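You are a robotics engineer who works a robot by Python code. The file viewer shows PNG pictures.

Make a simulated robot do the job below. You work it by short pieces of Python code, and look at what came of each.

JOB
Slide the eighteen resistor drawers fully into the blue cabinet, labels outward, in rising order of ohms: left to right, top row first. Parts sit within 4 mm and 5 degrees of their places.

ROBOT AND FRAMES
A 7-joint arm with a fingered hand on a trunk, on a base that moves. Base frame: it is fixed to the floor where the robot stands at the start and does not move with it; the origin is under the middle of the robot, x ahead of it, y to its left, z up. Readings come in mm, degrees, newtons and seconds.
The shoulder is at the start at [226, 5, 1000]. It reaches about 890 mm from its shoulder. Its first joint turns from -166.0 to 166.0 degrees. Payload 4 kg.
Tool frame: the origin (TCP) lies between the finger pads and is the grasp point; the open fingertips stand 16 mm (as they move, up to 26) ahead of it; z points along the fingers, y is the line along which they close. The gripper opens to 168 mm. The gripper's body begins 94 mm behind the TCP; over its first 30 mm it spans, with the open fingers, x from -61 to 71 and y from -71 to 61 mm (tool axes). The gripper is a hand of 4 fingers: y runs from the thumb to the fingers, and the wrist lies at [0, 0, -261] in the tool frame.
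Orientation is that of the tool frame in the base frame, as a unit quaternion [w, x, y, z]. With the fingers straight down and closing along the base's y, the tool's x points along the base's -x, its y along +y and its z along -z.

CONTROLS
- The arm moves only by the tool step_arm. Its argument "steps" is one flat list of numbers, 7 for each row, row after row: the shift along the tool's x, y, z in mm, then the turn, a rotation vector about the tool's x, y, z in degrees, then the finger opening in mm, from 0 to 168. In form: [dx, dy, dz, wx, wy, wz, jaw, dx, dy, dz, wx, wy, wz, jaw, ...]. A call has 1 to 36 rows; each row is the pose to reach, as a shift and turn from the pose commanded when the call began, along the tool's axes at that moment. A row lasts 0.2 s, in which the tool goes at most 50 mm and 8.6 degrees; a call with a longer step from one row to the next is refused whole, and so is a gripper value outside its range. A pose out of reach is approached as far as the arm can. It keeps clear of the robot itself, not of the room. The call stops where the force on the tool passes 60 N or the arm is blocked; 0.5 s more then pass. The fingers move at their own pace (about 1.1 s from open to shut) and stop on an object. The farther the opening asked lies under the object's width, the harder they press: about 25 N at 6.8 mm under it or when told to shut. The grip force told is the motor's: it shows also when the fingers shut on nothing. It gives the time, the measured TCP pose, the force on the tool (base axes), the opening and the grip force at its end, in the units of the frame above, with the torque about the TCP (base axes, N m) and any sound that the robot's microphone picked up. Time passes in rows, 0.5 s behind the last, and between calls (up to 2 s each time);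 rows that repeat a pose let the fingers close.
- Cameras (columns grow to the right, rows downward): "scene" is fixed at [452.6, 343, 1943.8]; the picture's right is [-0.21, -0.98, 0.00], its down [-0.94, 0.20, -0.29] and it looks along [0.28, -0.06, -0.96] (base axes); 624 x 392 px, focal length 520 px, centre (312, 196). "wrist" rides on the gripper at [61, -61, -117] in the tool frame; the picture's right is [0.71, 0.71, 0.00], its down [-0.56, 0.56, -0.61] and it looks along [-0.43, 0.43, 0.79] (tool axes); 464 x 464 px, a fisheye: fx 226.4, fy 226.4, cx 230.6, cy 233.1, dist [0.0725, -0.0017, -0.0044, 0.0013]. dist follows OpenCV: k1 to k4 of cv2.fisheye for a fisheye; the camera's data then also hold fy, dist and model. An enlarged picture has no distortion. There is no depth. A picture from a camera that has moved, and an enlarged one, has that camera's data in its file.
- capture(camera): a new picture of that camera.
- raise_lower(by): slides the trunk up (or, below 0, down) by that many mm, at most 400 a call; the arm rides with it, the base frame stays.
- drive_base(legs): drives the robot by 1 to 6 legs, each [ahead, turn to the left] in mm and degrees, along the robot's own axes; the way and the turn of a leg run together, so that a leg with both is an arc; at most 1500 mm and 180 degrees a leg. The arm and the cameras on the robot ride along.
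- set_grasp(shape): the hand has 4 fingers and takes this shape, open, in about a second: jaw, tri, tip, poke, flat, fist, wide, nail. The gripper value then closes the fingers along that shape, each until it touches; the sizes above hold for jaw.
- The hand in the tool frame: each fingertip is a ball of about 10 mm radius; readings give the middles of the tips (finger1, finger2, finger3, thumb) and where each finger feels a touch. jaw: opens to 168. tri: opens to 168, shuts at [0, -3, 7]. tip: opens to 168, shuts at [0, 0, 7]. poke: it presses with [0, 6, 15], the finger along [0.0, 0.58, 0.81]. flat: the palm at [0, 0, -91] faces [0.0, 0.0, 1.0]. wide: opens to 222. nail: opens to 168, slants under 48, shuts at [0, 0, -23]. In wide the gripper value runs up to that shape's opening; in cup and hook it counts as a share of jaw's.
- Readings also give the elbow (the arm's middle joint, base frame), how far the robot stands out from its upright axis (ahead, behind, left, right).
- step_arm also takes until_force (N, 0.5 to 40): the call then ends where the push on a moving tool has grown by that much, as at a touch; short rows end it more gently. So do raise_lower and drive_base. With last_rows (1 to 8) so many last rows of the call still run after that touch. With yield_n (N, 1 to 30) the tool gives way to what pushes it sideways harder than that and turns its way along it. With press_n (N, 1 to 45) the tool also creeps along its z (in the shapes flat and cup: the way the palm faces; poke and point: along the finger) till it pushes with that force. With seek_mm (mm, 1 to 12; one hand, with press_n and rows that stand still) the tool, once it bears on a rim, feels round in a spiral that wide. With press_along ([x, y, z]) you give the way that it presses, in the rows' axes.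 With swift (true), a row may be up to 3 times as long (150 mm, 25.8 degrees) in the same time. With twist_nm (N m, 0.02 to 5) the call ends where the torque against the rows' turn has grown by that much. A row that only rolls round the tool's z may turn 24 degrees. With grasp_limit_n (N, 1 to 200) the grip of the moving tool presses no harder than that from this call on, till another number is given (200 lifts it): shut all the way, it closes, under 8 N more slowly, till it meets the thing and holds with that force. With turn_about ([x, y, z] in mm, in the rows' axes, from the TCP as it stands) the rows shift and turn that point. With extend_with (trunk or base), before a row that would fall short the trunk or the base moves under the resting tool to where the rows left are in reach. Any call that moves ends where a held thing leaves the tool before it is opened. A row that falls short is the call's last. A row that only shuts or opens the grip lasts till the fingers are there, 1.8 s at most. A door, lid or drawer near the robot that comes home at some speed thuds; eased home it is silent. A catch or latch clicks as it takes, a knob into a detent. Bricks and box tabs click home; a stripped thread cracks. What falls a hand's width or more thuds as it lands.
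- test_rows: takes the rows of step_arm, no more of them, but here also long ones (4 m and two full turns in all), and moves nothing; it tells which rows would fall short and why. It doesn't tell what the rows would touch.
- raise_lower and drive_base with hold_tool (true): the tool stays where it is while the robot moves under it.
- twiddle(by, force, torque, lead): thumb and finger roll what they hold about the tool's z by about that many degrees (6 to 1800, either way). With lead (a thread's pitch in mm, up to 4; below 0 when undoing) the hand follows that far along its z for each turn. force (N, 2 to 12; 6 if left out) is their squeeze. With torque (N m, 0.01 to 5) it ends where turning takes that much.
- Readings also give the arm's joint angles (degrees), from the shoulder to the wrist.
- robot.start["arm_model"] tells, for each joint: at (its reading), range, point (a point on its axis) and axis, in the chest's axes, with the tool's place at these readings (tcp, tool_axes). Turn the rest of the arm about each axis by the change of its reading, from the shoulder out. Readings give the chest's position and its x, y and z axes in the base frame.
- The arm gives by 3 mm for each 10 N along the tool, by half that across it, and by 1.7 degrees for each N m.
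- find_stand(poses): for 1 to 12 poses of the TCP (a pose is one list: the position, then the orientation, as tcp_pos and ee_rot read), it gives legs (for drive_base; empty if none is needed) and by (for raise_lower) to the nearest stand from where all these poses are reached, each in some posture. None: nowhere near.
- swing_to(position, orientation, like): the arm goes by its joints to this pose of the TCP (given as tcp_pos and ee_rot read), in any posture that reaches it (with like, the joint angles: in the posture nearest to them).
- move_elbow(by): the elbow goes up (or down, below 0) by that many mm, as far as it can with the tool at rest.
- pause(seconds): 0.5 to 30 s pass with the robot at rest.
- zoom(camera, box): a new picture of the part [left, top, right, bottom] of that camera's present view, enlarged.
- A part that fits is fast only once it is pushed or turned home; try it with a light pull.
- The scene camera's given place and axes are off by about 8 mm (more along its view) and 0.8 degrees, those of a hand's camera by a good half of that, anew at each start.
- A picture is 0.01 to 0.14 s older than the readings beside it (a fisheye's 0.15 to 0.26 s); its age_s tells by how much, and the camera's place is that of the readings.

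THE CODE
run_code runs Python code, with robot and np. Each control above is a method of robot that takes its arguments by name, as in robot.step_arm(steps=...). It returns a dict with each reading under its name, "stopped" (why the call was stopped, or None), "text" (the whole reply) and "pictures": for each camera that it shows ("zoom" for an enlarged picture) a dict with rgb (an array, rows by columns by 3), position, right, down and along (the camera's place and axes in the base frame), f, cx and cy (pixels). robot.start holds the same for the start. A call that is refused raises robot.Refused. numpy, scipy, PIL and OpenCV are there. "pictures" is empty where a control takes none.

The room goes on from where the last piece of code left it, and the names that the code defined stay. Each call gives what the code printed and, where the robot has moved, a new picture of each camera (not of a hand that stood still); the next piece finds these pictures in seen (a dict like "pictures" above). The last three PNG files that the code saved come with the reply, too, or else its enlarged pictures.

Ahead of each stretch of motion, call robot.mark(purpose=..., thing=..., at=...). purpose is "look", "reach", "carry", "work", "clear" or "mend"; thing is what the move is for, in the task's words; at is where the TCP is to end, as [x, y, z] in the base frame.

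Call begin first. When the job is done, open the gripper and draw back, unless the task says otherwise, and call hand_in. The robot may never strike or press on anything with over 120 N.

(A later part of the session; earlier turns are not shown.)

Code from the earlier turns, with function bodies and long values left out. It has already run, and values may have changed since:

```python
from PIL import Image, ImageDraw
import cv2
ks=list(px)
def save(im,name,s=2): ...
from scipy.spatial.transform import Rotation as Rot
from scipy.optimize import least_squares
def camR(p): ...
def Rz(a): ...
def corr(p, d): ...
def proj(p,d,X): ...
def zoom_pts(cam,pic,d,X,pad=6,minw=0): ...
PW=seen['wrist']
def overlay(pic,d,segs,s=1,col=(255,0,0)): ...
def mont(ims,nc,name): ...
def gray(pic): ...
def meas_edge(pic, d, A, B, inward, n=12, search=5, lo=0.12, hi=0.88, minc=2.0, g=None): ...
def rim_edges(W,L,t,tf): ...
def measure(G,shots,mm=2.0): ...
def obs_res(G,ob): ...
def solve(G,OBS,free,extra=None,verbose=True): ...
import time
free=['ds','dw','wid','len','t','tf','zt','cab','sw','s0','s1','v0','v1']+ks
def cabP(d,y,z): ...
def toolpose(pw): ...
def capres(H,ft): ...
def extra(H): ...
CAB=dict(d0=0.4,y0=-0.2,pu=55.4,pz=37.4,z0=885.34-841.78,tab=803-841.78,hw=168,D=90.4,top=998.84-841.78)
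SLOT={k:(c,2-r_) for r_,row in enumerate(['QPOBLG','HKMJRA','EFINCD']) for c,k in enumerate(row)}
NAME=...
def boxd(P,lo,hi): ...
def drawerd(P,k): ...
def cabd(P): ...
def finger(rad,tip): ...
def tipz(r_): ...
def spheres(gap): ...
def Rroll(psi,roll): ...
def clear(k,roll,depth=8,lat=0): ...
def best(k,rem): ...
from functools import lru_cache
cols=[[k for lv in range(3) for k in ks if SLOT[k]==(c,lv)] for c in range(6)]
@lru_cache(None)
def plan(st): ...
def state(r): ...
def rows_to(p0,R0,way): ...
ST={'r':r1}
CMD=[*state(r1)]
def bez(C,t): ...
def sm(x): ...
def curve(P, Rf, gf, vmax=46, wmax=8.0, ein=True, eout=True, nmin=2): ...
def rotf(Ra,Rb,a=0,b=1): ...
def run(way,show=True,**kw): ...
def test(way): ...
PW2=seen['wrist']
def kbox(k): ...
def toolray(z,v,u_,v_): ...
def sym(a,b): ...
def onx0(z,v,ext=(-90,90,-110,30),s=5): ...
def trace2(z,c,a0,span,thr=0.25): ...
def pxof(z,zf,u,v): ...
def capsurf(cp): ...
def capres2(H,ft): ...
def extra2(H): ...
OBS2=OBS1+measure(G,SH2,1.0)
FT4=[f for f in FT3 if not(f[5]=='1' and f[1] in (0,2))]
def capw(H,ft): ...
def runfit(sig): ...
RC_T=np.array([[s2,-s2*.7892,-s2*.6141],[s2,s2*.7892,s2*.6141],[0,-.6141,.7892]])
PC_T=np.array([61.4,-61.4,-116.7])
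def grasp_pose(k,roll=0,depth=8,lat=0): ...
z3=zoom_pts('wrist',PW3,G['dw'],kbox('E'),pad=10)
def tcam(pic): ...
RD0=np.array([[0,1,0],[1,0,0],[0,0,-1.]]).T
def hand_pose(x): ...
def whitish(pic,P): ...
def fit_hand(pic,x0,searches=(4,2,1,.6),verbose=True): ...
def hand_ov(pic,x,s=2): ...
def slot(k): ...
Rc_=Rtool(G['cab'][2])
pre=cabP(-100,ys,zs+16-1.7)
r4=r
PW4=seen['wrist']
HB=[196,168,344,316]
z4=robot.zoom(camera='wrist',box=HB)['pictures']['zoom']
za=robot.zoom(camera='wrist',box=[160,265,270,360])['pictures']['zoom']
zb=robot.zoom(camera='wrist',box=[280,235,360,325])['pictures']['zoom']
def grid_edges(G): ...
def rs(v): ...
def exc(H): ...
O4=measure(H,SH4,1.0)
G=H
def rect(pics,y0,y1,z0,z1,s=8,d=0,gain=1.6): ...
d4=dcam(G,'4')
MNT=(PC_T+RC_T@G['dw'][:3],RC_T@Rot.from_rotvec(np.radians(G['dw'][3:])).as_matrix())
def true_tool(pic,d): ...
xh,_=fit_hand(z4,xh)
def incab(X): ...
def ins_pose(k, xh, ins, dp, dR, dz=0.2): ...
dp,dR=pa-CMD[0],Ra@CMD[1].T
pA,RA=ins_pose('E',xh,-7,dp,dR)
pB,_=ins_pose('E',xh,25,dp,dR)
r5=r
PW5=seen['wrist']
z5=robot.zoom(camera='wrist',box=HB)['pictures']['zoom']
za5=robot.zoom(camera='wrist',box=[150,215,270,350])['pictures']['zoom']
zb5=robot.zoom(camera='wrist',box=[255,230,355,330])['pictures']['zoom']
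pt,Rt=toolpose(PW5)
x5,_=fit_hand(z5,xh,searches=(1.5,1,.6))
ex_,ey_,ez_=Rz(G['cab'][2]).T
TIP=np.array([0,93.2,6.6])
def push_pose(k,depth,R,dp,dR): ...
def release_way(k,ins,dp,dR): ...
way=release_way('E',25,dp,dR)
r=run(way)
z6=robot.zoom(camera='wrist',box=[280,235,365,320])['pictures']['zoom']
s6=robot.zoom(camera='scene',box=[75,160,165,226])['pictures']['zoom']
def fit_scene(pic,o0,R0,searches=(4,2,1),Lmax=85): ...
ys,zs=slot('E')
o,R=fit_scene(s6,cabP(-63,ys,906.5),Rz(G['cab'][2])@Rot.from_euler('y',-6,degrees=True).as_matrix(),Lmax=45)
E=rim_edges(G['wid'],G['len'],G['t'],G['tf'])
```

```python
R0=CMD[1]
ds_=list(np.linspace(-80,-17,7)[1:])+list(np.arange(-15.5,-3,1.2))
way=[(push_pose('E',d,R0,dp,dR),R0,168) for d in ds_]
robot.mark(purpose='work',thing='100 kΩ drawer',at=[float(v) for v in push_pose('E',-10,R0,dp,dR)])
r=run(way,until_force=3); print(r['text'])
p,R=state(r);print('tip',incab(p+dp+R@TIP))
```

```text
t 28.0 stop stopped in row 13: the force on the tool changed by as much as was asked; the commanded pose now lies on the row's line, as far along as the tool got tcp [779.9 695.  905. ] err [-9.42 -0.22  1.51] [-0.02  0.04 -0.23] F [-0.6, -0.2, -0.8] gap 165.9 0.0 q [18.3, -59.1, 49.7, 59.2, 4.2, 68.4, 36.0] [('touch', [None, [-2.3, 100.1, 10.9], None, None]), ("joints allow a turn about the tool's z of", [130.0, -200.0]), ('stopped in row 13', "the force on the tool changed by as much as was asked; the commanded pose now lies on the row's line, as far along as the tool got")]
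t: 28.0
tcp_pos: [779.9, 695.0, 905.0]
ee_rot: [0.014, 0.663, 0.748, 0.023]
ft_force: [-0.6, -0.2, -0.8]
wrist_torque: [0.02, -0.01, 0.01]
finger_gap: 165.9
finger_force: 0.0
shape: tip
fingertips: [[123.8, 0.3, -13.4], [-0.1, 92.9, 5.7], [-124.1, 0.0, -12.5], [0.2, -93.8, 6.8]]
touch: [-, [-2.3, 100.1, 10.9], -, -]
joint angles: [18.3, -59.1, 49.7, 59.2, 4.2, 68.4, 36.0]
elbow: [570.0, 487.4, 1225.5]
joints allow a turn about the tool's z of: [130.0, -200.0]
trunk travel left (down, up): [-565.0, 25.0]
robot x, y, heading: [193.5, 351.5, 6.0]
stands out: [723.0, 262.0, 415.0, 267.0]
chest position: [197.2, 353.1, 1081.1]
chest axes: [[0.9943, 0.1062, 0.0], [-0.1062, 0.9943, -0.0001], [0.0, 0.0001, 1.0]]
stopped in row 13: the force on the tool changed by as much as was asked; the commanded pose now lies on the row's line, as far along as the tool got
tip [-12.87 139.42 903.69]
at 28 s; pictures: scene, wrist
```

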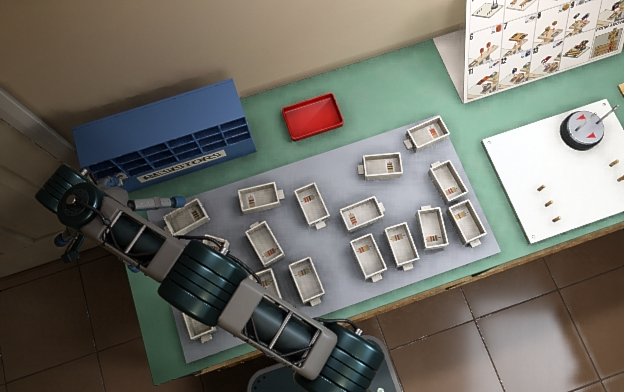

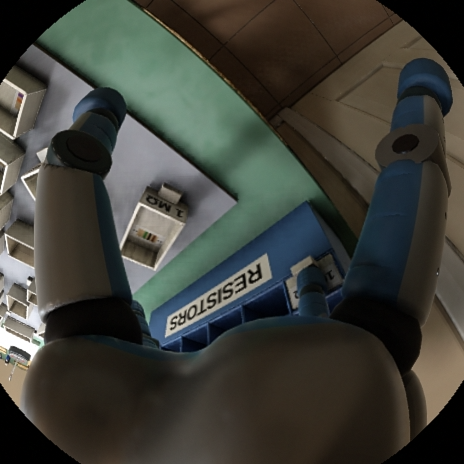

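```python
r7=r;PW7=seen['wrist']
z7=robot.zoom(camera='wrist',box=[272,240,357,325])['pictures']['zoom']
za7=robot.zoom(camera='wrist',box=[155,225,345,360])['pictures']['zoom']
s7=robot.zoom(camera='scene',box=[75,150,165,216])['pictures']['zoom']
def face_edges(k,d=0):
    ys,zs=slot(k);zb=zs-17.25;c=[cabP(d,ys+25,zb),cabP(d,ys+25,zb+32),cabP(d,ys-25,zb+32),cabP(d,ys-25,zb)]
    return [(c[i],c[(i+1)%4]) for i in range(4)]
mont([cv2.resize(np.clip(s7['rgb']*1.5,0,255).astype(np.uint8),None,fx=2,fy=2,interpolation=cv2.INTER_CUBIC),cv2.resize(np.clip(z7['rgb']*1.5,0,255).astype(np.uint8),None,fx=2,fy=2,interpolation=cv2.INTER_CUBIC)],2,'f1.png')
Image.fromarray(rect([(za7,d4),(z7,d4)],180,0,820,930)).save('f2.png')
```

```text
at 28 s; pictures: f2.png
```

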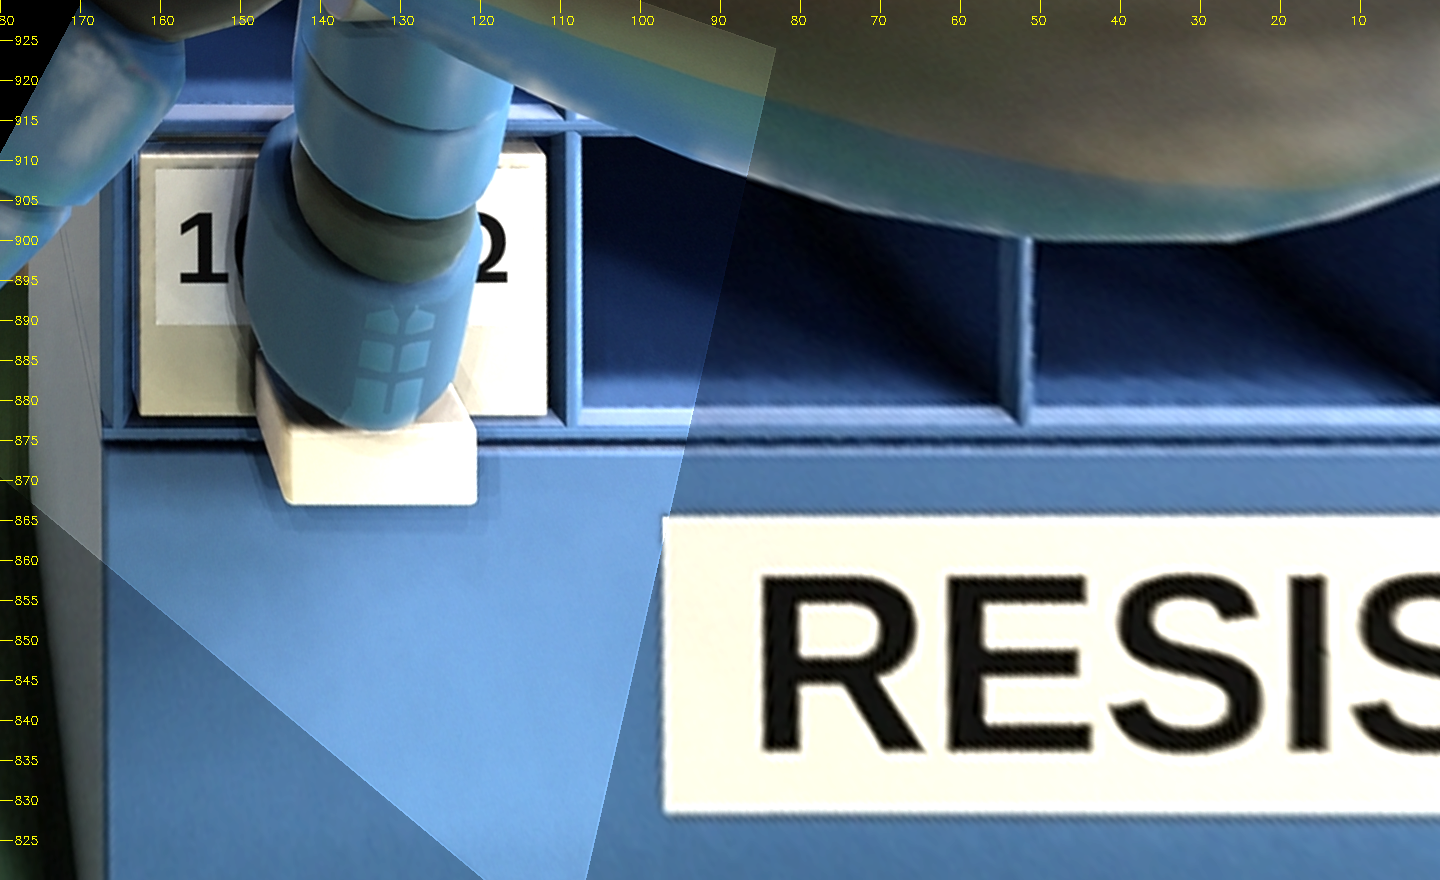

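```python
CMD[1]=R0.copy()
pl=push_pose('E',0,R0,dp,dR);CMD[0]=pl+ex_*((state(r7)[0]-pl)@ex_)
def mkmask(polys,dil=3):
    M=np.zeros((464,464),np.uint8)
    for p in polys: cv2.fillPoly(M,[np.array(p,np.int32)],1)
    return cv2.dilate(M,np.ones((2*dil+1,2*dil+1),np.uint8))
PALM=[(0,380),(25,360),(50,338),(100,336),(150,346),(195,351),(215,335),(250,319),(300,313),(340,316),(400,338),(440,380),(464,400),(464,464),(0,464)]
F1=[(345,85),(395,58),(447,65),(457,150),(440,300),(425,352),(328,322),(343,260),(360,165),(356,135)]
MASK={'held':mkmask([PALM,F1,[(43,335),(60,295),(140,185),(155,174),(185,184),(215,178),(240,190),(240,215),(178,237),(162,300),(172,350)],[(230,225),(262,208),(280,250),(300,280),(315,305),(310,320),(263,322),(250,270)],[(203,246),(208,222),(232,174),(262,174),(322,235),(336,270),(286,293)]]),
'open':mkmask([PALM,[(395,58),(447,65),(457,150),(440,300),(425,352),(332,322),(345,270),(378,160)],[(33,335),(36,165),(52,130),(100,85),(142,100),(140,135),(108,175),(135,298),(162,335),(162,350)],[(290,262),(312,255),(326,275),(332,320),(295,320)]])}
FISH={k:v for k,v in tcam(PW).items() if k not in('_g',)}
def visible(Xt,mask):
    P=proj(FISH,G['dw'],Xt);u=np.clip(P[:,0].astype(int),0,463);v=np.clip(P[:,1].astype(int),0,463);return MASK[mask][v,u]==0
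NOSE=np.array([[.8+.8*np.cos(a),.8*np.sin(a)] for a in np.radians(np.arange(90,271,15))]+[[1.7,1.5],[1.7,-1.5]])
def sil(cam2,c,side):
    # outline point of a bar's nose (depth, offset) seen from cam2 (depth, coordinate)
    a=(NOSE[:,1]+c-cam2[1])/(NOSE[:,0]-cam2[0]);return NOSE[np.argmax(a*side)]
def cab_edges(camp,filled):
    c=incab(camp);z0=G['zt']+CAB['z0'];E=[]
    for zz,n in ((G['s0'],1),(G['s1'],-1)):
        for y in range(-100,100,25): E.append((cabP(0,y,zz),cabP(0,y+25,zz),ez_*n,'s'))
    for s in (1,-1): E.append((cabP(0,s*G['sw'],G['s0']),cabP(0,s*G['sw'],G['s1']),-s*ey_,'s'))
    for col in range(6):
        yl=CAB['y0']+(3-col)*CAB['pu'];yr=yl-CAB['pu']
        for lv in range(3):
            zb=z0+lv*CAB['pz'];zt_=zb+CAB['pz']
            if (col,lv) in filled:
                E.append((cabP(FD,yl-4,zb+1.5),cabP(FD,yr+4,zb+1.5),ez_,'d'));continue
            q=sil((c[0],c[2]),zt_,-1);E.append((cabP(q[0],yl-3,zt_+q[1]),cabP(q[0],yr+3,zt_+q[1]),ez_,'h'))
            if c[1]>yl+5: q=sil((c[0],c[1]),yl,-1);E.append((cabP(q[0],yl+q[1],zb+6),cabP(q[0],yl+q[1],zt_-2),ey_,'v'))
            if c[1]<yr-5: q=sil((c[0],c[1]),yr,1);E.append((cabP(q[0],yr+q[1],zb+6),cabP(q[0],yr+q[1],zt_-2),-ey_,'v'))
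    E.append((cabP(0,160,G['zt']+CAB['tab']),cabP(0,-160,G['zt']+CAB['tab']),-ez_,'x'))
    return E
FD=0.5;FILLED=set()
def picat(pic,p,R):
    gray(pic);q=dict(pic);q['position']=p+R@PC_T;q['right'],q['down'],q['along']=(R@RC_T).T;return q
def localize(pics,p0,R0,mask='held',searches=(4,2.5,1.2,.7),use='shv',verbose=True,sig=(2,.15)):
    x=np.zeros(6)
    def pose(x): return p0+x[:3],Rot.from_rotvec(np.radians(x[3:])).as_matrix()@R0
    for mm in searches:
        p,R=pose(x);E=cab_edges(p+R@MNT[0],FILLED);D=[]
        for pic in pics:
            q=picat(pic,p,R);oc,Rc=corr(q,G['dw']);X=[];pp=[];nn=[];ww=[];tt=[]
            for A,B,n,ty in E:
                if ty not in use: continue
                cz=(((A+B)/2-oc)@Rc)[2]
                if cz<40: continue
                P2=proj(q,G['dw'],np.array([(A+B)/2,(A+B)/2+n]));sc=np.linalg.norm(P2[1]-P2[0])
                if np.abs(P2[0]-232).max()>500 or sc<.35: continue
                for s,pt_,N,c in meas_edge(q,G['dw'],A,B,n,n=8,search=float(np.clip(mm*sc,2,25)),lo=.06,hi=.94,minc=10 if ty in 'sd' else 2.5):
                    Y=A+s*(B-A)
                    if not visible((np.array([Y+n*mm,Y-n*mm])-p)@R,mask).all(): continue
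                    X.append(Y);pp.append(pt_);nn.append(N);ww.append(1/max(.4,.2*sc));tt.append(ty)
            if X: D.append((pic,np.array(X),np.array(pp),np.array(nn),np.array(ww),np.array(tt)))
        def f(y):
            p,R=pose(y);r=np.concatenate([((proj(picat(pic,p,R),G['dw'],X)-pp)*nn).sum(1)*ww for pic,X,pp,nn,ww,tt in D])
            return r
        for it in range(5):
            r_=f(x);J=np.array([(f(x+1e-3*e)-r_)/1e-3 for e in np.eye(6)]).T;w=.35/np.sqrt(1+(r_/max(1.2,mm*1.5))**2)
            Pr=np.diag(1/np.array([sig[0]]*3+[sig[1]]*3)**2);Hs=(J*w[:,None]).T@(J*w[:,None])+Pr
            x=x-np.linalg.solve(Hs,(J*w[:,None]).T@(r_*w)+Pr@x)
    r_=f(x);tt=np.concatenate([d[5] for d in D]);sd=np.sqrt(np.diag(np.linalg.inv(Hs)))
    if verbose: print('loc',x,'sd',sd[:3],{str(t):(int((tt==t).sum()),round(float(np.median(r_[tt==t])),2),round(float(np.median(np.abs(r_[tt==t]))),2)) for t in set(tt)})
    return pose(x)+(sd,)
def loc_ov(pic,p,R,s=2,gain=1.4):
    q=picat(pic,p,R);q['rgb']=np.clip(pic['rgb']*gain,0,255).astype(np.uint8)
    return overlay(q,G['dw'],[e[:2] for e in cab_edges(p+R@MNT[0],FILLED) if e[3]!='x'],s)
c4=(pre,Rc_);c5=(pB,RA);c7=(CMD[0].copy(),CMD[1].copy())
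L4=localize([za,zb,z4],*c4);L5=localize([za5,zb5,z5],*c5)
FILLED.add(SLOT['E'])
L7=localize([za7,z7],*c7,mask='open',use='shvd')
for L,rr_,pw in((L4,r4,PW4),(L5,r5,PW5),(L7,r7,PW7)): print('reading-true',state(rr_)[0]-L[0],toolpose(pw)[0]-L[0])
print('tip',incab(L7[0]+L7[1]@TIP))
mont([loc_ov(za,*L4[:2]),loc_ov(za7,*L7[:2])],2,'f1.png')
```

```text
loc [-2.94 -0.69  0.42 -0.08  0.1   0.01] sd [0.69 0.46 0.54] {'s': (158, -0.25, 0.28), 'v': (16, -0.03, 0.24)}
loc [-4.13  0.53  1.24  0.07  0.16 -0.04] sd [0.41 0.26 0.36] {'h': (27, 0.87, 0.87), 's': (82, 0.33, 0.33), 'v': (33, -0.11, 0.23)}
loc [ 0.93  0.54  0.63  0.02 -0.03 -0.12] sd [0.62 0.26 0.52] {'d': (2, -0.49, 0.49), 's': (141, 0.19, 0.21), 'v': (22, 0.19, 0.19)}
reading-true [ 4.28 -0.29  1.47] [ 2.91 -0.94 -0.64]
reading-true [ 3.81 -1.01 -1.63] [ 5.39 -2.34 -1.05]
reading-true [-1.04  0.36  0.88] [-0.52 -2.14 -0.79]
tip [ -9.22 139.84 902.59]
at 28 s; pictures: f1.png
```

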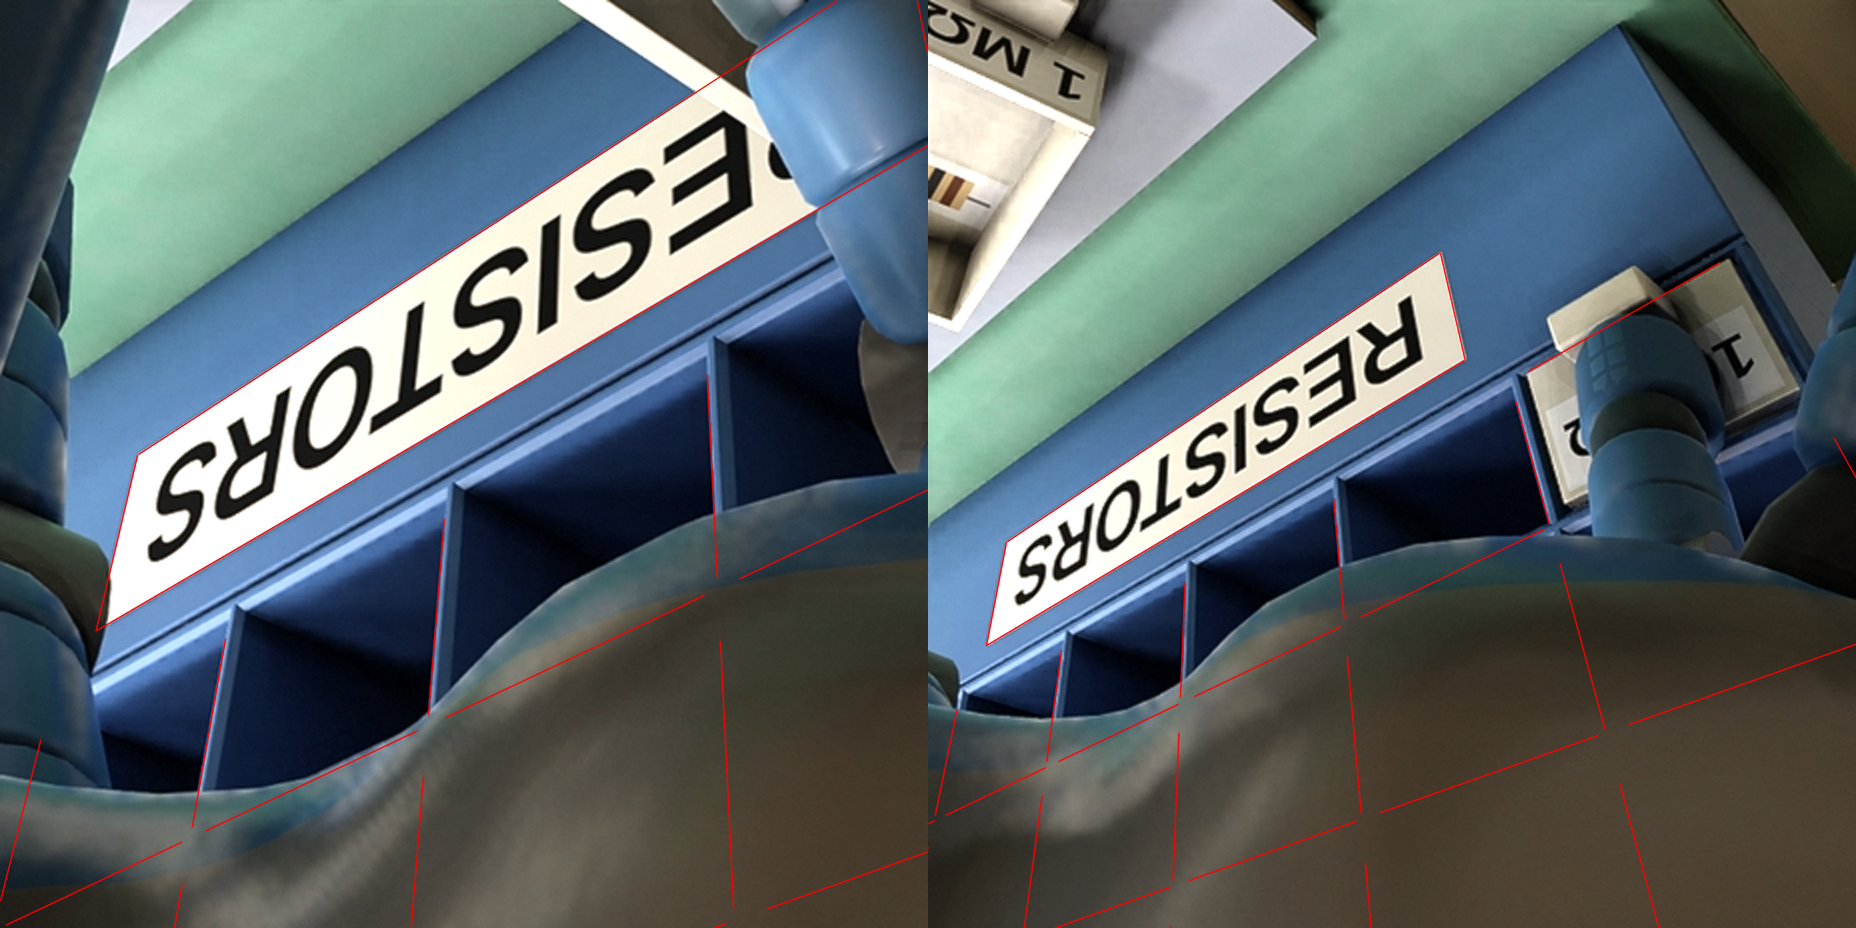

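```python
zN7=zoom_pts('wrist',PW7,G['dw'],kbox('N'),pad=8)
SH7=[(za7,'7','sign'),(zN7,'7','N')];SH3=[(z3,'3','D')]
H=dict(G);H['v7']=np.r_[camR(za7).T@(L7[0]-toolpose(PW7)[0]),0,0,0];H['v3']=np.zeros(6)
O7=measure(H,SH7,2.)
SVd={'v4':np.array([5,5,5,.1,.1,.15]),'v2':np.array([1.2,1.8,2.,.08,.08,.15])}
SV=np.array([50,50,50,5,5,5.])
def exd(H): return np.r_[exc(H),np.concatenate([H[k]/SVd.get(k,np.array([.8,.8,.8,.05,.05,.12])) for k in ('v0','v1','v2','v4','v7')])]
# the spare fingers' outlines in the fixed camera carry the same view offset as the hand
fr=free+['v2','v4','v7','cp','co']
FT4=[f for f in FT4 if not(f[0]=='scene' and f[5]=='2')]
def capw(H,ft):
    cam,i,z,pts,rd,v=ft;tl=np.array(rd['fingertips'][i]);rad=np.r_[tl[:2]/np.linalg.norm(tl[:2]),0];cp=H['cp']
    j=(0 if v=='1' else 2) if i in(1,3) else 1
    an=np.radians(cp[4+j]);dz=rad*np.sin(an)+[0,0,np.cos(an)];dx=np.cross([0,0,1],rad);dy=np.cross(dz,dx)
    tl=rad*(np.linalg.norm(tl[:2])+H['co'][2*j])+[0,0,tl[2]+H['co'][2*j+1]]+cp[7]*(rad*np.cos(an)-[0,0,np.sin(an)])
    pw={'1':PW,'2':PW2}[v];pt,Rt=toolpose(pw)
    if cam=='scene': return proj(z,H['ds'],(capsurf(cp)@np.array([dx,dy,dz])+tl)@Rt.T+pt+camR(pw)@H['v1'][:3]),tl@Rt.T+pt
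    return proj(z,H['dw'],(capsurf(cp)@np.array([dx,dy,dz])+tl)@Rt.T+pt),tl@Rt.T+pt
H=solve(H,OBS2+O4+O7,fr,exd,verbose=False);O7=measure(H,SH7,1.)
H=solve(H,OBS2+O4+O7,fr,exd)
print('cam in tool',PC_T+RC_T@H['dw'][:3],MNT[0],'s1-zt',H['s1']-H['zt'],G['s1']-G['zt'])
print({k:np.round(H[k]-G[k],1).tolist() for k in 'AIRN'})
```

```text
n 3230 median 0.4227753853052967
ds [ 0.61  4.71 -2.26 -0.33 -1.07  0.16] [1.04 1.09 1.61 0.05 0.05 0.09]
dw [-0.28  1.62  9.98 -0.43 -0.12 -0.16] [0.38 0.64 1.06 0.04 0.07 0.09]
wid 50.09 0.08
len 84.73 0.13
t 3.07 0.01
tf 2.88 0.03
zt 835.69 1.25
cab [898.11 566.76   6.89] [0.81 0.67 0.1 ]
sw 100.12 0.16
s0 832.3 1.27
s1 868.4 1.24
v0 [ 0.14 -0.51  0.28 -0.   -0.01 -0.1 ] [0.66 0.56 0.63 0.03 0.04 0.06]
v1 [ 0.07 -0.14  0.19  0.02 -0.02 -0.02] [0.63 0.55 0.5  0.03 0.04 0.06]
v2 [-0.53  1.3   1.36 -0.08  0.13  0.28] [0.62 0.72 0.75 0.06 0.06 0.07]
v4 [-2.5  -0.86 -1.79  0.07 -0.08 -0.1 ] [0.77 0.66 0.62 0.06 0.07 0.06]
v7 [ 0.62  0.52 -0.55 -0.02 -0.   -0.05] [0.65 0.62 0.61 0.04 0.05 0.07]
cp [ 14.78   8.19  12.76   1.18  16.12  43.   -37.57   2.08] [1.49 1.81 0.51 0.56 3.56 4.   2.91 0.64]
co [ 0.02 -0.11 -0.   -0.   -0.1   0.06] [0.39 0.38 0.4  0.4  0.39 0.38]
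cam in tool [  55.97  -56.36 -109.82] [  56.48  -55.53 -111.06] s1-zt 32.71384645809303 32.88377624842758
{'A': [-0.7, -2.0, 0.1], 'I': [-0.1, -0.8, 0.1], 'R': [-0.8, -0.5, 0.1], 'N': [-1.2, -1.9, 0.0]}
at 28 s; pictures: 119_zoom.png
```

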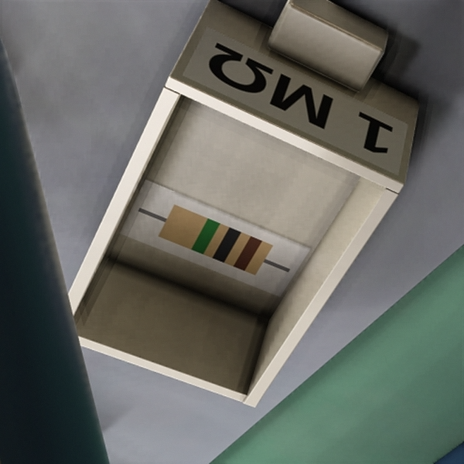

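```python
z0abs=H['s1']+(879.5-G['s1']);G=H;CAB['z0']=z0abs-G['zt'];CAB['tab']=-38.5
MNT=(PC_T+RC_T@G['dw'][:3],RC_T@Rot.from_rotvec(np.radians(G['dw'][3:])).as_matrix())
ex_,ey_,ez_=Rz(G['cab'][2]).T
def fing(rad,tip,knee):
    rad=np.array(rad,float);Zv=np.array([0,0,1.]);t=rad*tip[0]+Zv*tip[1];b=rad*45-Zv*91
    k=(t+b)/2 if knee is None else rad*knee[0]+Zv*knee[1];d=(t-k)/np.linalg.norm(t-k)
    return np.array([np.r_[t,11],np.r_[t-7*d,13]]+[np.r_[t-s*d,11] for s in (16,26,36,46)]+[np.r_[k+(b-k)*s,13] for s in (0,.25,.5,.75,1)])
def spheres(gap,creep=1):
    side=np.vstack([fing([s,0,0],tp,None) for s in (1,-1) for tp in ((124,-13),(124-5*creep,-13+5*creep),(124-10*creep,-13+9.5*creep))])
    pinch=np.vstack([fing([0,s,0],(gap/2+9,6.3),(50+gap*.18,-37)) for s in (1,-1)])
    body=np.array([[40*np.cos(a),40*np.sin(a),-112,21] for a in np.radians(np.arange(0,360,30))]+[[61,-61,-125,24]])
    return side,pinch,body
def grasp_pose(k,roll=0,depth=7.5,lat=0,yaw=0):
    R=Rroll(G[k][2]+yaw,roll);c=np.r_[G[k][:2],G['zt']]+Rz(G[k][2])@np.array([1.5,lat,-depth])
    return c-R@np.array([0,1.0,6.3]),R
def clear(k,roll,depth=7.5,lat=0,yaw=0,creep=1):
    p,R=grasp_pose(k,roll,depth,lat,yaw);side,pinch,body=spheres(16,creep);S=np.vstack([side,pinch,body]);P=S[:,:3]@R.T+p
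    out={j:float((drawerd(P,j)-S[:,3]).min()) for j in ks if j!=k}
    out['cab']=float((cabd(P)-S[:,3]).min());out['mat']=float((P[:,2]-S[:,3]).min()-(G['zt']-32))
    return out
OPT=[(ro,0,0) for ro in (0,-2,2,-4,4,-6,6,-8,8)]
CL={(k,o):clear(k,o[0],lat=o[1],yaw=o[2]) for k in ks for o in OPT}
OPTN=[(ro,-4,yw) for ro in (0,4) for yw in (20,24)]
for o in OPTN: CL['N',o]=clear('N',o[0],lat=o[1],yaw=o[2]);print(o,{j:round(v,1) for j,v in CL['N',o].items() if v<15})
def best(k,rem):
    b=None
    for o in (OPTN if k=='N' else OPT):
        c=min([v for j,v in CL[k,o].items() if j in rem or j=='cab']+[12,CL[k,o]['mat']+2])
        sc=min(c,6)-abs(o[0])*0.3
        if b is None or sc>b[0]+1e-9: b=(sc,o,c)
    return b
@lru_cache(None)
def plan(st):
    if sum(st)==18: return (0,())
    rem={k for c in range(6) for k in cols[c][st[c]:]};o=None
    for c in range(6):
        if st[c]==3: continue
        k=cols[c][st[c]];b=best(k,rem-{k});s2=list(st);s2[c]+=1
        v,seq=plan(tuple(s2));v=v+(6-min(b[0],6))**2+0.01*st[c]*(18-sum(st))
        if o is None or v<o[0]: o=(v,((k,b[1],round(float(b[-1]),1)),)+seq)
    return o
v,SEQ=plan((1,0,0,0,0,0));print(v)
for s_ in SEQ: print(s_,SLOT[s_[0]])
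```

```text
(0, -4, 20) {'J': 3.9, 'cab': 4.8, 'mat': 13.5}
(0, -4, 24) {'J': 6.3, 'cab': 9.6, 'mat': 13.5}
(4, -4, 20) {'J': 2.4, 'cab': 6.2, 'mat': 13.5}
(4, -4, 24) {'J': 1.0, 'cab': 10.9, 'mat': 13.5}
105.22333449729545
('I', (0, 0, 0), 5.8) (2, 0)
('N', (0, -4, 24), 6.3) (3, 0)
('H', (-8, 0, 0), 7.1) (0, 1)
('F', (4, 0, 0), -1.2) (1, 0)
('D', (6, 0, 0), 6.6) (5, 0)
('C', (6, 0, 0), 5.7) (4, 0)
('M', (0, 0, 0), 12.0) (2, 1)
('R', (0, 0, 0), 11.5) (4, 1)
('A', (-6, 0, 0), 8.1) (5, 1)
('J', (0, 0, 0), 12.0) (3, 1)
('K', (8, 0, 0), 4.7) (1, 1)
('Q', (-6, 0, 0), 8.0) (0, 2)
('B', (0, 0, 0), 12.0) (3, 2)
('G', (0, 0, 0), 12.0) (5, 2)
('L', (0, 0, 0), 12.0) (4, 2)
('P', (0, 0, 0), 12.0) (1, 2)
('O', (0, 0, 0), 12.0) (2, 2)
at 28 s; pictures: none, as the robot has not moved
```

```python
OPT=[(ro,la,yw) for ro in (0,-3,3,-5,5,-7,7) for la in (0,-4,4) for yw in (0,-4,4,-8,8)]
t0=time.time()
for k in ks:
    if k not in 'EN':
        for o in OPT:
            if (k,o) not in CL: CL[k,o]=clear(k,o[0],lat=o[1],yaw=o[2])
@lru_cache(None)
def best2(k,rem):
    b=None
    for o in (OPTN if k=='N' else OPT):
        c=min([v for j,v in CL[k,o].items() if j in rem or j=='cab']+[12,CL[k,o]['mat']+2])
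        sc=min(c,6)-abs(o[0])*0.25-(0 if k=='N' else abs(o[1])*.3+abs(o[2])*.3)
        if b is None or sc>b[0]+1e-9: b=(sc,o,c)
    return b
near={k:{j for (kk,o),d in CL.items() if kk==k for j,v in d.items() if v<12} for k in ks}
@lru_cache(None)
def plan(st):
    if sum(st)==18: return (0,())
    rem={k for c in range(6) for k in cols[c][st[c]:]};o=None
    for c in range(6):
        if st[c]==3: continue
        k=cols[c][st[c]];b=best2(k,frozenset((rem-{k})&near[k]));s2=list(st);s2[c]+=1
        v,seq=plan(tuple(s2));v=v+(6-min(b[0],6))**2+0.01*st[c]*(18-sum(st))
        if o is None or v<o[0]: o=(v,((k,b[1],round(float(b[-1]),1)),)+seq)
    return o
v,SEQ=plan((1,0,0,0,0,0));print(v,time.time()-t0)
for s_ in SEQ: print(s_,SLOT[s_[0]],{j:round(v,1) for j,v in CL[s_[0],s_[1]].items() if v<9})
```

```text
34.086855818962874 13.448256969451904
('I', (0, 0, 0), 5.8) (2, 0) {'G': 5.8}
('N', (0, -4, 24), 6.3) (3, 0) {'J': 6.3}
('D', (-7, 0, 4), 5.1) (5, 0) {'C': 5.1, 'F': 6.0}
('C', (7, 0, 0), 7.2) (4, 0) {'B': 7.2, 'D': -13.0, 'E': -6.5}
('F', (-5, 0, 0), 5.7) (1, 0) {'D': -9.7, 'E': -6.0, 'G': 6.6, 'H': 5.7}
('M', (0, 0, 0), 12.0) (2, 1) {}
('R', (0, 0, 0), 11.5) (4, 1) {'M': -6.8}
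('A', (-5, 0, 0), 6.6) (5, 1) {'B': 6.6, 'C': 7.7}
('J', (0, 0, 0), 12.0) (3, 1) {'A': 0.8, 'C': -8.7}
('K', (7, 0, 0), 4.7) (1, 1) {'J': -0.5, 'O': 4.7, 'P': 5.1}
('G', (0, 0, 0), 6.0) (5, 2) {'E': -1.0, 'F': 0.5, 'H': 6.0, 'I': 4.3}
('L', (0, 0, 4), 6.5) (4, 2) {'G': 5.3, 'Q': 6.5}
('H', (0, 0, 0), 12.0) (0, 1) {'I': 4.3, 'L': -8.7}
('Q', (0, 0, 0), 12.0) (0, 2) {'L': -1.8}
('P', (0, 0, 0), 12.0) (1, 2) {'K': -4.8, 'L': -8.7}
('O', (0, 0, 0), 12.0) (2, 2) {'P': 2.0}
('B', (0, 0, 0), 12.0) (3, 2) {'A': 0.6, 'C': -2.6}
at 28 s; pictures: none, as the robot has not moved
```

```python
ORDER=[s_[0] for s_ in SEQ];GOPT={s_[0]:s_[1] for s_ in SEQ}
REM=set(ks)-{'E'}
PSI={k:(G[k][2]-360 if k=='H' else G[k][2]) for k in ks}
TRAY=(np.array([915.,175,795]),np.array([1030.,320,830]))
DPTS=np.array([[x,y,z,0.] for x in (-13,0,28,56,85) for y in ((-25,0,25) if x>=0 else (-11,11)) for z in (0,-32)])
def obst(P,skip=()):
    o={j:drawerd(P,j) for j in REM if j not in skip}
    Q=(P-np.r_[G['cab'][:2],G['zt']])@Rz(G['cab'][2])
    o['cab']=boxd(Q,np.array([0,-168.5,-40.]),np.array([91,168.5,157.7]));o['tray']=boxd(P,*TRAY)
    for c,lv in FILLED:
        y=(2.5-c)*55.5;z=CAB['z0']+1.5+lv*37.5;o['tab%d%d'%(c,lv)]=boxd(Q,np.array([-13,y-11,z]),np.array([0,y+11,z+7.5]))
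    o['poster']=boxd(P,np.array([905,-700,790.]),np.array([1150,-95,1200.]))
    return o
def path_clear(way,held=None,skip=(),start=None,first=0,last=0):
    W=[(start or (CMD[0],CMD[1],ST['r']['finger_gap']))]+list(way);worst={}
    for i,(a,b) in enumerate(zip(W[:-1],W[1:])):
        if i<first or i>=len(way)-last: continue
        for t in (.5,1):
            p=a[0]+(b[0]-a[0])*t;R=rotf(a[1],b[1])(t);g=max(a[2],b[2])
            if held is None: S=np.vstack(spheres(g,0))
            else:
                o,Rd=hand_pose(held);S=np.vstack(list(spheres(0,1))+[fing([s,0,0],(97,5),None) for s in (1,-1)]+[np.c_[DPTS[:,:3]@Rd.T+o,DPTS[:,3]]])
            for j,d in obst(S[:,:3]@R.T+p,skip).items():
                v=float((d-S[:,3]).min())
                if j not in worst or v<worst[j][0]: worst[j]=(round(v,1),i)
    return {j:v for j,v in worst.items() if v[0]<15}
def yawof(R,near):
    a=np.degrees(np.arctan2(R[1,1],R[0,1]));return a+360*np.round((near-a)/360)
def rotyaw(Ra,ya,Rb,yb,a=0,b=1):
    f=rotf(Rz(-ya)@Ra,Rz(-yb)@Rb)
    def g(t):
        u=float(np.clip((t-a)/(b-a),0,1));return Rz(ya+(yb-ya)*u)@f(u)
    return g
from scipy.interpolate import BSpline
def spline(C):
    C=np.array(C,float);n=len(C);k=min(3,n-1);t=np.r_[np.zeros(k),np.linspace(0,1,n-k+1),np.ones(k)];s=BSpline(t,C,k);return lambda u:s(np.clip(u,0,1))
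OFF=np.zeros(3)  # true minus commanded place of the tool
def gpose(k):
    ro,la,yw=GOPT[k];return grasp_pose(k,ro,7.5,la,yw)
def reach_way(k,gap=18,rot=(.15,.78),via=None):
    p0,R0=CMD;pg,Rg=gpose(k);pg=pg-OFF;g0=ST['r']['finger_gap'];zt=G['zt']+75
    a=p0-ex_*45;top=np.r_[pg[:2],max(zt,pg[2]+70)]
    C=[p0,p0-ex_*22,a+[0,0,3]]+([np.array(v,float) for v in via] if via else [(a+top)/2])+[top,pg+[0,0,38],pg]
    way=curve(spline(C),rotyaw(R0,yawof(R0,0),Rg,PSI[k]+GOPT[k][2],*rot),lambda t:168+(gap-168)*sm((t-.08)/.45),vmax=46,wmax=8.2)
    l=way[-1];pv=way[-2]
    if np.linalg.norm(pv[0]-l[0])>5: way=way[:-1]+[(l[0]+(pv[0]-l[0])*.25,l[1],gap),l]
    return way
def track(r,gain=.3):
    global OFF
    if not r['stopped']: OFF=OFF+gain*(np.array(r['tcp_pos'])-CMD[0]-OFF)
def check_drawer(k):
    P=seen['scene'];z=zoom_pts('scene',P,G['ds'],kbox(k),pad=8,minw=104)
    O=measure(G,[(z,'s',k)],2.0)
    if not O: print(k,'not seen');return z,None
    def f(y):
        H=dict(G);H[k]=G[k]+y;return obs_res(H,O[0])
    s=least_squares(f,np.zeros(3),loss='cauchy');n=int((np.abs(s.fun)<1.5).sum());print(k,'moved by',s.x,'inliers',n);return z,(s.x,n)
L7=localize([za7,z7],*c7,mask='open',use='shvd');CMD[0]=CMD[0]+ex_*((L7[0]-CMD[0])@ex_)*.5
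check_drawer('I')
way=reach_way('I');print(len(way),test(way).split('\n')[0],path_clear(way,skip='I'))
print(np.array([np.r_[w[0],yawof(w[1],0),w[2]] for w in way]))
```

```text
loc [ 0.08 -0.69  1.01  0.02 -0.03 -0.14] sd [0.62 0.27 0.52] {'d': (2, -0.46, 0.46), 's': (141, 0.18, 0.2), 'v': (22, 0.12, 0.25)}
I moved by [-0.01  0.02 -0.02] inliers 61
21 every row is in reach {'G': (5.8, 20), 'cab': (7.6, 0), 'tab00': (4.8, 0)}
[[760.85 689.52 903.92   7.11 167.96]
 [739.81 659.53 905.26   7.43 142.02]
 [727.12 617.39 905.99   7.85 112.58]
 [717.18 574.48 906.37   8.15  89.71]
 [708.23 531.35 906.62   8.4   70.67]
 [699.8  488.11 906.83   8.62  54.64]
 [691.67 444.82 907.02   8.83  41.38]
 [683.72 401.49 907.21   9.03  30.88]
 [675.88 358.15 907.42   9.22  23.3 ]
 [668.08 314.8  907.67   9.41  18.92]
 [660.28 271.44 907.92   9.61  18.  ]
 [652.49 228.09 908.06   9.8   18.  ]
 [644.69 184.74 907.97  10.01  18.  ]
 [636.89 141.39 907.45  10.23  18.  ]
 [629.1   98.05 906.2   10.46  18.  ]
 [621.32  54.78 903.59  10.74  18.  ]
 [613.6   11.85 897.61  11.11  18.  ]
 [606.89 -25.45 877.36  11.14  18.  ]
 [605.68 -32.14 847.7   11.14  18.  ]
 [605.67 -32.23 837.79  11.14  18.  ]
 [605.66 -32.26 834.49  11.14  18.  ]]
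at 28 s; pictures: scene, wrist, 120_zoom.png
```

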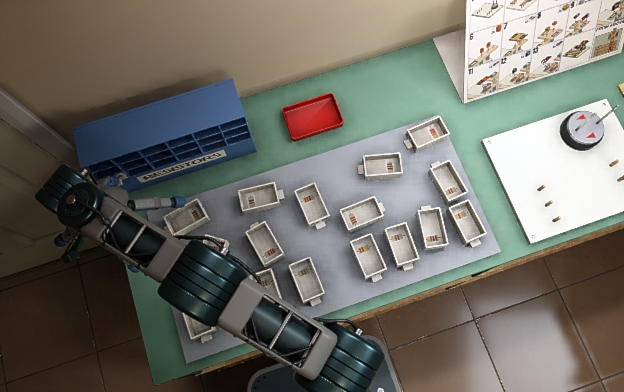

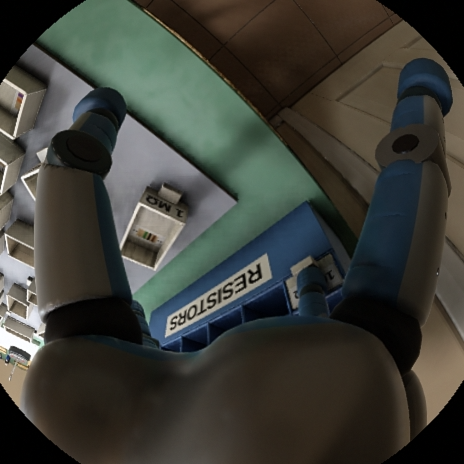

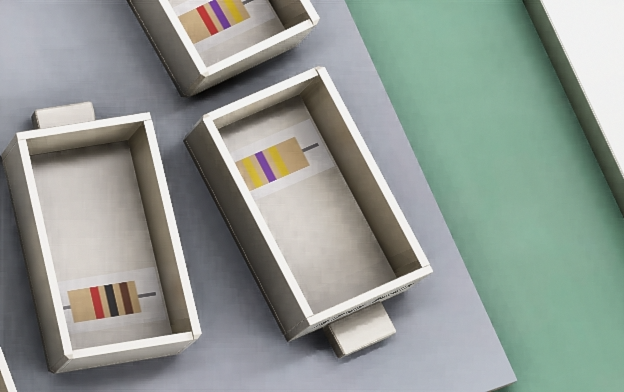

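```python
def reach_way(k,gap=18,rot=(.15,.8),via=None):
    p0,R0=CMD;pg,Rg=gpose(k);pg=pg-OFF;zt=max(G['zt']+80,p0[2]-40)
    a=p0-ex_*45;top=np.r_[pg[:2],zt]
    C=[p0,p0-ex_*22,a+[0,0,3]]+([np.array(v,float) for v in via] if via else [(a+top)/2])+[top,pg+[0,0,58],pg+[0,0,32]]
    way=curve(spline(C),rotyaw(R0,yawof(R0,0),Rg,PSI[k]+GOPT[k][2],*rot),lambda t:168+(gap-168)*sm((t-.1)/.45),vmax=46,wmax=8.2,eout=False)
    if np.linalg.norm(way[-2][0]-way[-1][0])>30:
        ts=np.linspace(.6,1,200);S=spline(C);i=np.argmin([abs(np.linalg.norm(S(t)-way[-1][0])-np.linalg.norm(S(t)-way[-2][0])) for t in ts])
        way=way[:-1]+[(S(ts[i]),rotyaw(R0,yawof(R0,0),Rg,PSI[k]+GOPT[k][2],*rot)(ts[i]),gap),way[-1]]
    return way+[(pg+[0,0,h],Rg,gap) for h in (15,4,0)]
HB=[196,168,344,316]
def expect_hand(k,sag=0):
    pg,Rg=gpose(k);ro,la,yw=GOPT[k];Rd=Rz(G[k][2]+yw*.85)
    o=np.array([0,1,6.3])+Rg.T@Rd@np.array([-1.5,-la,7.5]);R=Rg.T@Rd@Rot.from_euler('y',sag,degrees=True).as_matrix()
    return np.r_[o,np.degrees(Rot.from_matrix(RD0.T@R).as_rotvec())]
def pick(k,way):
    global XH
    pg,Rg,_=way[-1]
    robot.mark(purpose='reach',thing=NAME[k]+' drawer',at=[float(v) for v in pg])
    r=run(way+[(pg,Rg,0)],grasp_limit_n=12);track(r);print(r['fingertips'])
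    z=robot.zoom(camera='wrist',box=HB)['pictures']['zoom'];e=expect_hand(k,1);print('expected',e)
    XH,n=fit_hand(z,e);save(hand_ov(z,XH),'h.png',1);return r
way=reach_way('I');print(len(way),test(way).split('\n')[0],path_clear(way,skip='I'))
r=pick('I',way)
```

```text
22 every row is in reach {'G': (5.8, 21), 'cab': (7.9, 0), 'tab00': (4.9, 0)}
t 34.1 stop None tcp [604.8 -32.7 836.2] err [-0.86 -0.44  1.71] [ 0.07  0.09 -0.02] F [0.5, -0.2, -0.6] gap 0.3 11.3 q [94.9, -55.7, 36.0, 98.6, 0.1, 45.4, -44.2] [('touch', [None, [0.5, 2.4, 6.0], None, [0.1, -0.4, 5.7]]), ("joints allow a turn about the tool's z of", [220.0, -130.0])]
[[115.0, 0.0, -5.3], [0.1, 9.5, 5.7], [-115.2, 0.0, -5.4], [-0.6, -8.7, 6.0]]
expected [-0.  -0.5 -1.2 -0.   1.  -0. ]
in hand [ 1.48 -1.58 -1.55 -0.59  1.19 -0.14] n 146 inl 145 med 0.13
at 34 s; pictures: scene, wrist, h.png
```

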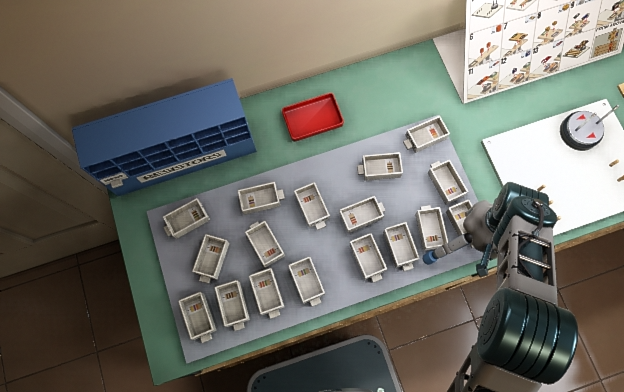

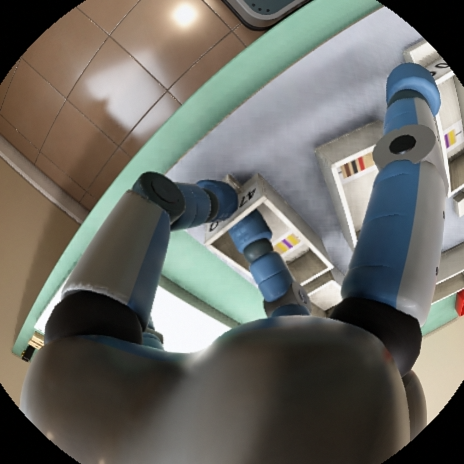

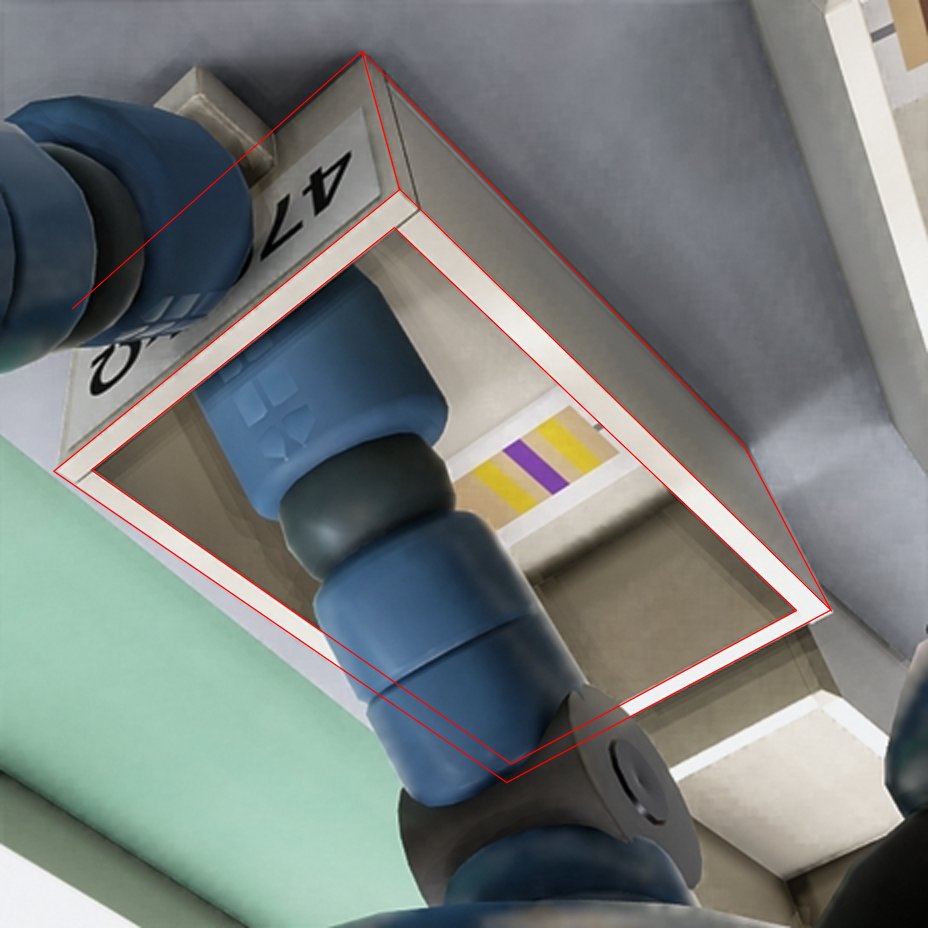

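```python
SAG=2.9
def with_sag(x):
    o,R=hand_pose(x);c=np.array([0,1,6.3]);e=Rot.from_matrix(RD0.T@R).as_euler('YXZ',degrees=True)
    dR_=R@Rot.from_euler('y',SAG-1.2,degrees=True).as_matrix()@R.T
    return np.r_[c+dR_@(o-c),np.degrees(Rot.from_matrix(RD0.T@dR_@R).as_rotvec())]
def carry_way(k,x,via=None,rot=(.22,.85),back=45):
    p0,R0=CMD;pe,Re=ins_pose(k,x,-12,OFF,np.eye(3));zt=max(G['zt']+82,pe[2]-30)
    a=np.r_[p0[:2],zt];b=pe-ex_*back
    C=[p0,p0+[0,0,30],p0+[0,0,58],a]+([np.array(v,float) for v in via] if via else [(a+b)/2+[0,0,6]])+[b,pe-ex_*18,pe-ex_*4]
    way=curve(spline(C),rotyaw(R0,yawof(R0,PSI[k]),Re,yawof(Re,0),*rot),lambda t:0,vmax=45,wmax=8.2)
    return way+[(pe-ex_*.6,Re,0),(pe,Re,0)]
def cab_zooms():
    return [robot.zoom(camera='wrist',box=b)['pictures']['zoom'] for b in ([155,215,270,355],[275,180,365,325])]
def measure_pre(k,x0):
    global XH,LOC
    z=robot.zoom(camera='wrist',box=HB)['pictures']['zoom'];XH,n=fit_hand(z,x0)
    zs=cab_zooms();LOC=localize(zs+[z],CMD[0]+OFF,CMD[1],use='shvd')
    p,R,_=LOC;o,Rd=hand_pose(XH);bc=incab(p+R@(o+Rd@np.array([G['len'],0,-16])))
    print('back centre',bc-[0,*slot(k)],'tilt',Rot.from_matrix(Rz(G['cab'][2]).T@R@Rd).as_euler('xyz',degrees=True),'true-cmd',p-CMD[0])
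    im=hand_ov(z,XH,1);q=dict(z);q['rgb']=im
    mont([loc_ov(zs[0],p,R,1.5),loc_ov(q,p,R,1.5,1.1)],2,'h.png');return n
def carry(k,way,x):
    robot.mark(purpose='carry',thing=NAME[k]+' drawer',at=[float(v) for v in way[-1][0]+ex_*37])
    r=run(way);track(r);REM.discard(k);return measure_pre(k,x)
x=with_sag(XH);way=carry_way('I',x);print(len(way),test(way).split('\n')[0],path_clear(way,x,skip='I'))
print(np.array([np.r_[w[0],yawof(w[1],0)] for w in way])[[0,1,2,3,4,-5,-4,-3,-2,-1]])
carry('I',way,x)
```

```text
20 every row is in reach {'G': (12.3, 0), 'H': (7.2, 0), 'cab': (11.5, 19)}
[[605.66 -32.26 854.39  11.14]
 [605.67 -32.24 891.97  11.14]
 [614.02   1.58 912.02  10.13]
 [624.57  44.33 915.83   9.77]
 [635.16  87.22 917.58   9.52]
 [763.17 555.8  912.18   7.04]
 [783.75 578.2  911.57   7.03]
 [796.62 581.18 911.52   7.03]
 [799.99 581.59 911.52   7.03]
 [800.59 581.66 911.52   7.03]]
t 38.3 stop None tcp [802.7 583.  912.5] err [2.11 1.34 0.98] [ 0.05  0.1  -0.15] F [-0.5, -0.1, -0.5] gap 0.6 11.7 q [31.6, -62.8, 42.2, 70.5, 1.9, 64.4, 28.7] [('touch', [None, [0.3, 2.0, 6.0], None, [-0.1, -0.9, 5.3]]), ("joints allow a turn about the tool's z of", [140.0, -200.0])]
in hand [ 1.3  -0.75 -1.52 -0.61  2.99 -0.13] n 129 inl 120 med 0.31
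loc [-1.71 -0.22  0.18  0.06  0.11 -0.21] sd [0.35 0.37 0.35] {'s': (129, -0.05, 0.11), 'v': (18, 0.59, 0.59)}
back centre [-12.41  -0.09   0.14] tilt [ 0.05  0.21 -0.19] true-cmd [-1.25  0.09  0.84]
at 38 s; pictures: scene, wrist, h.png
```

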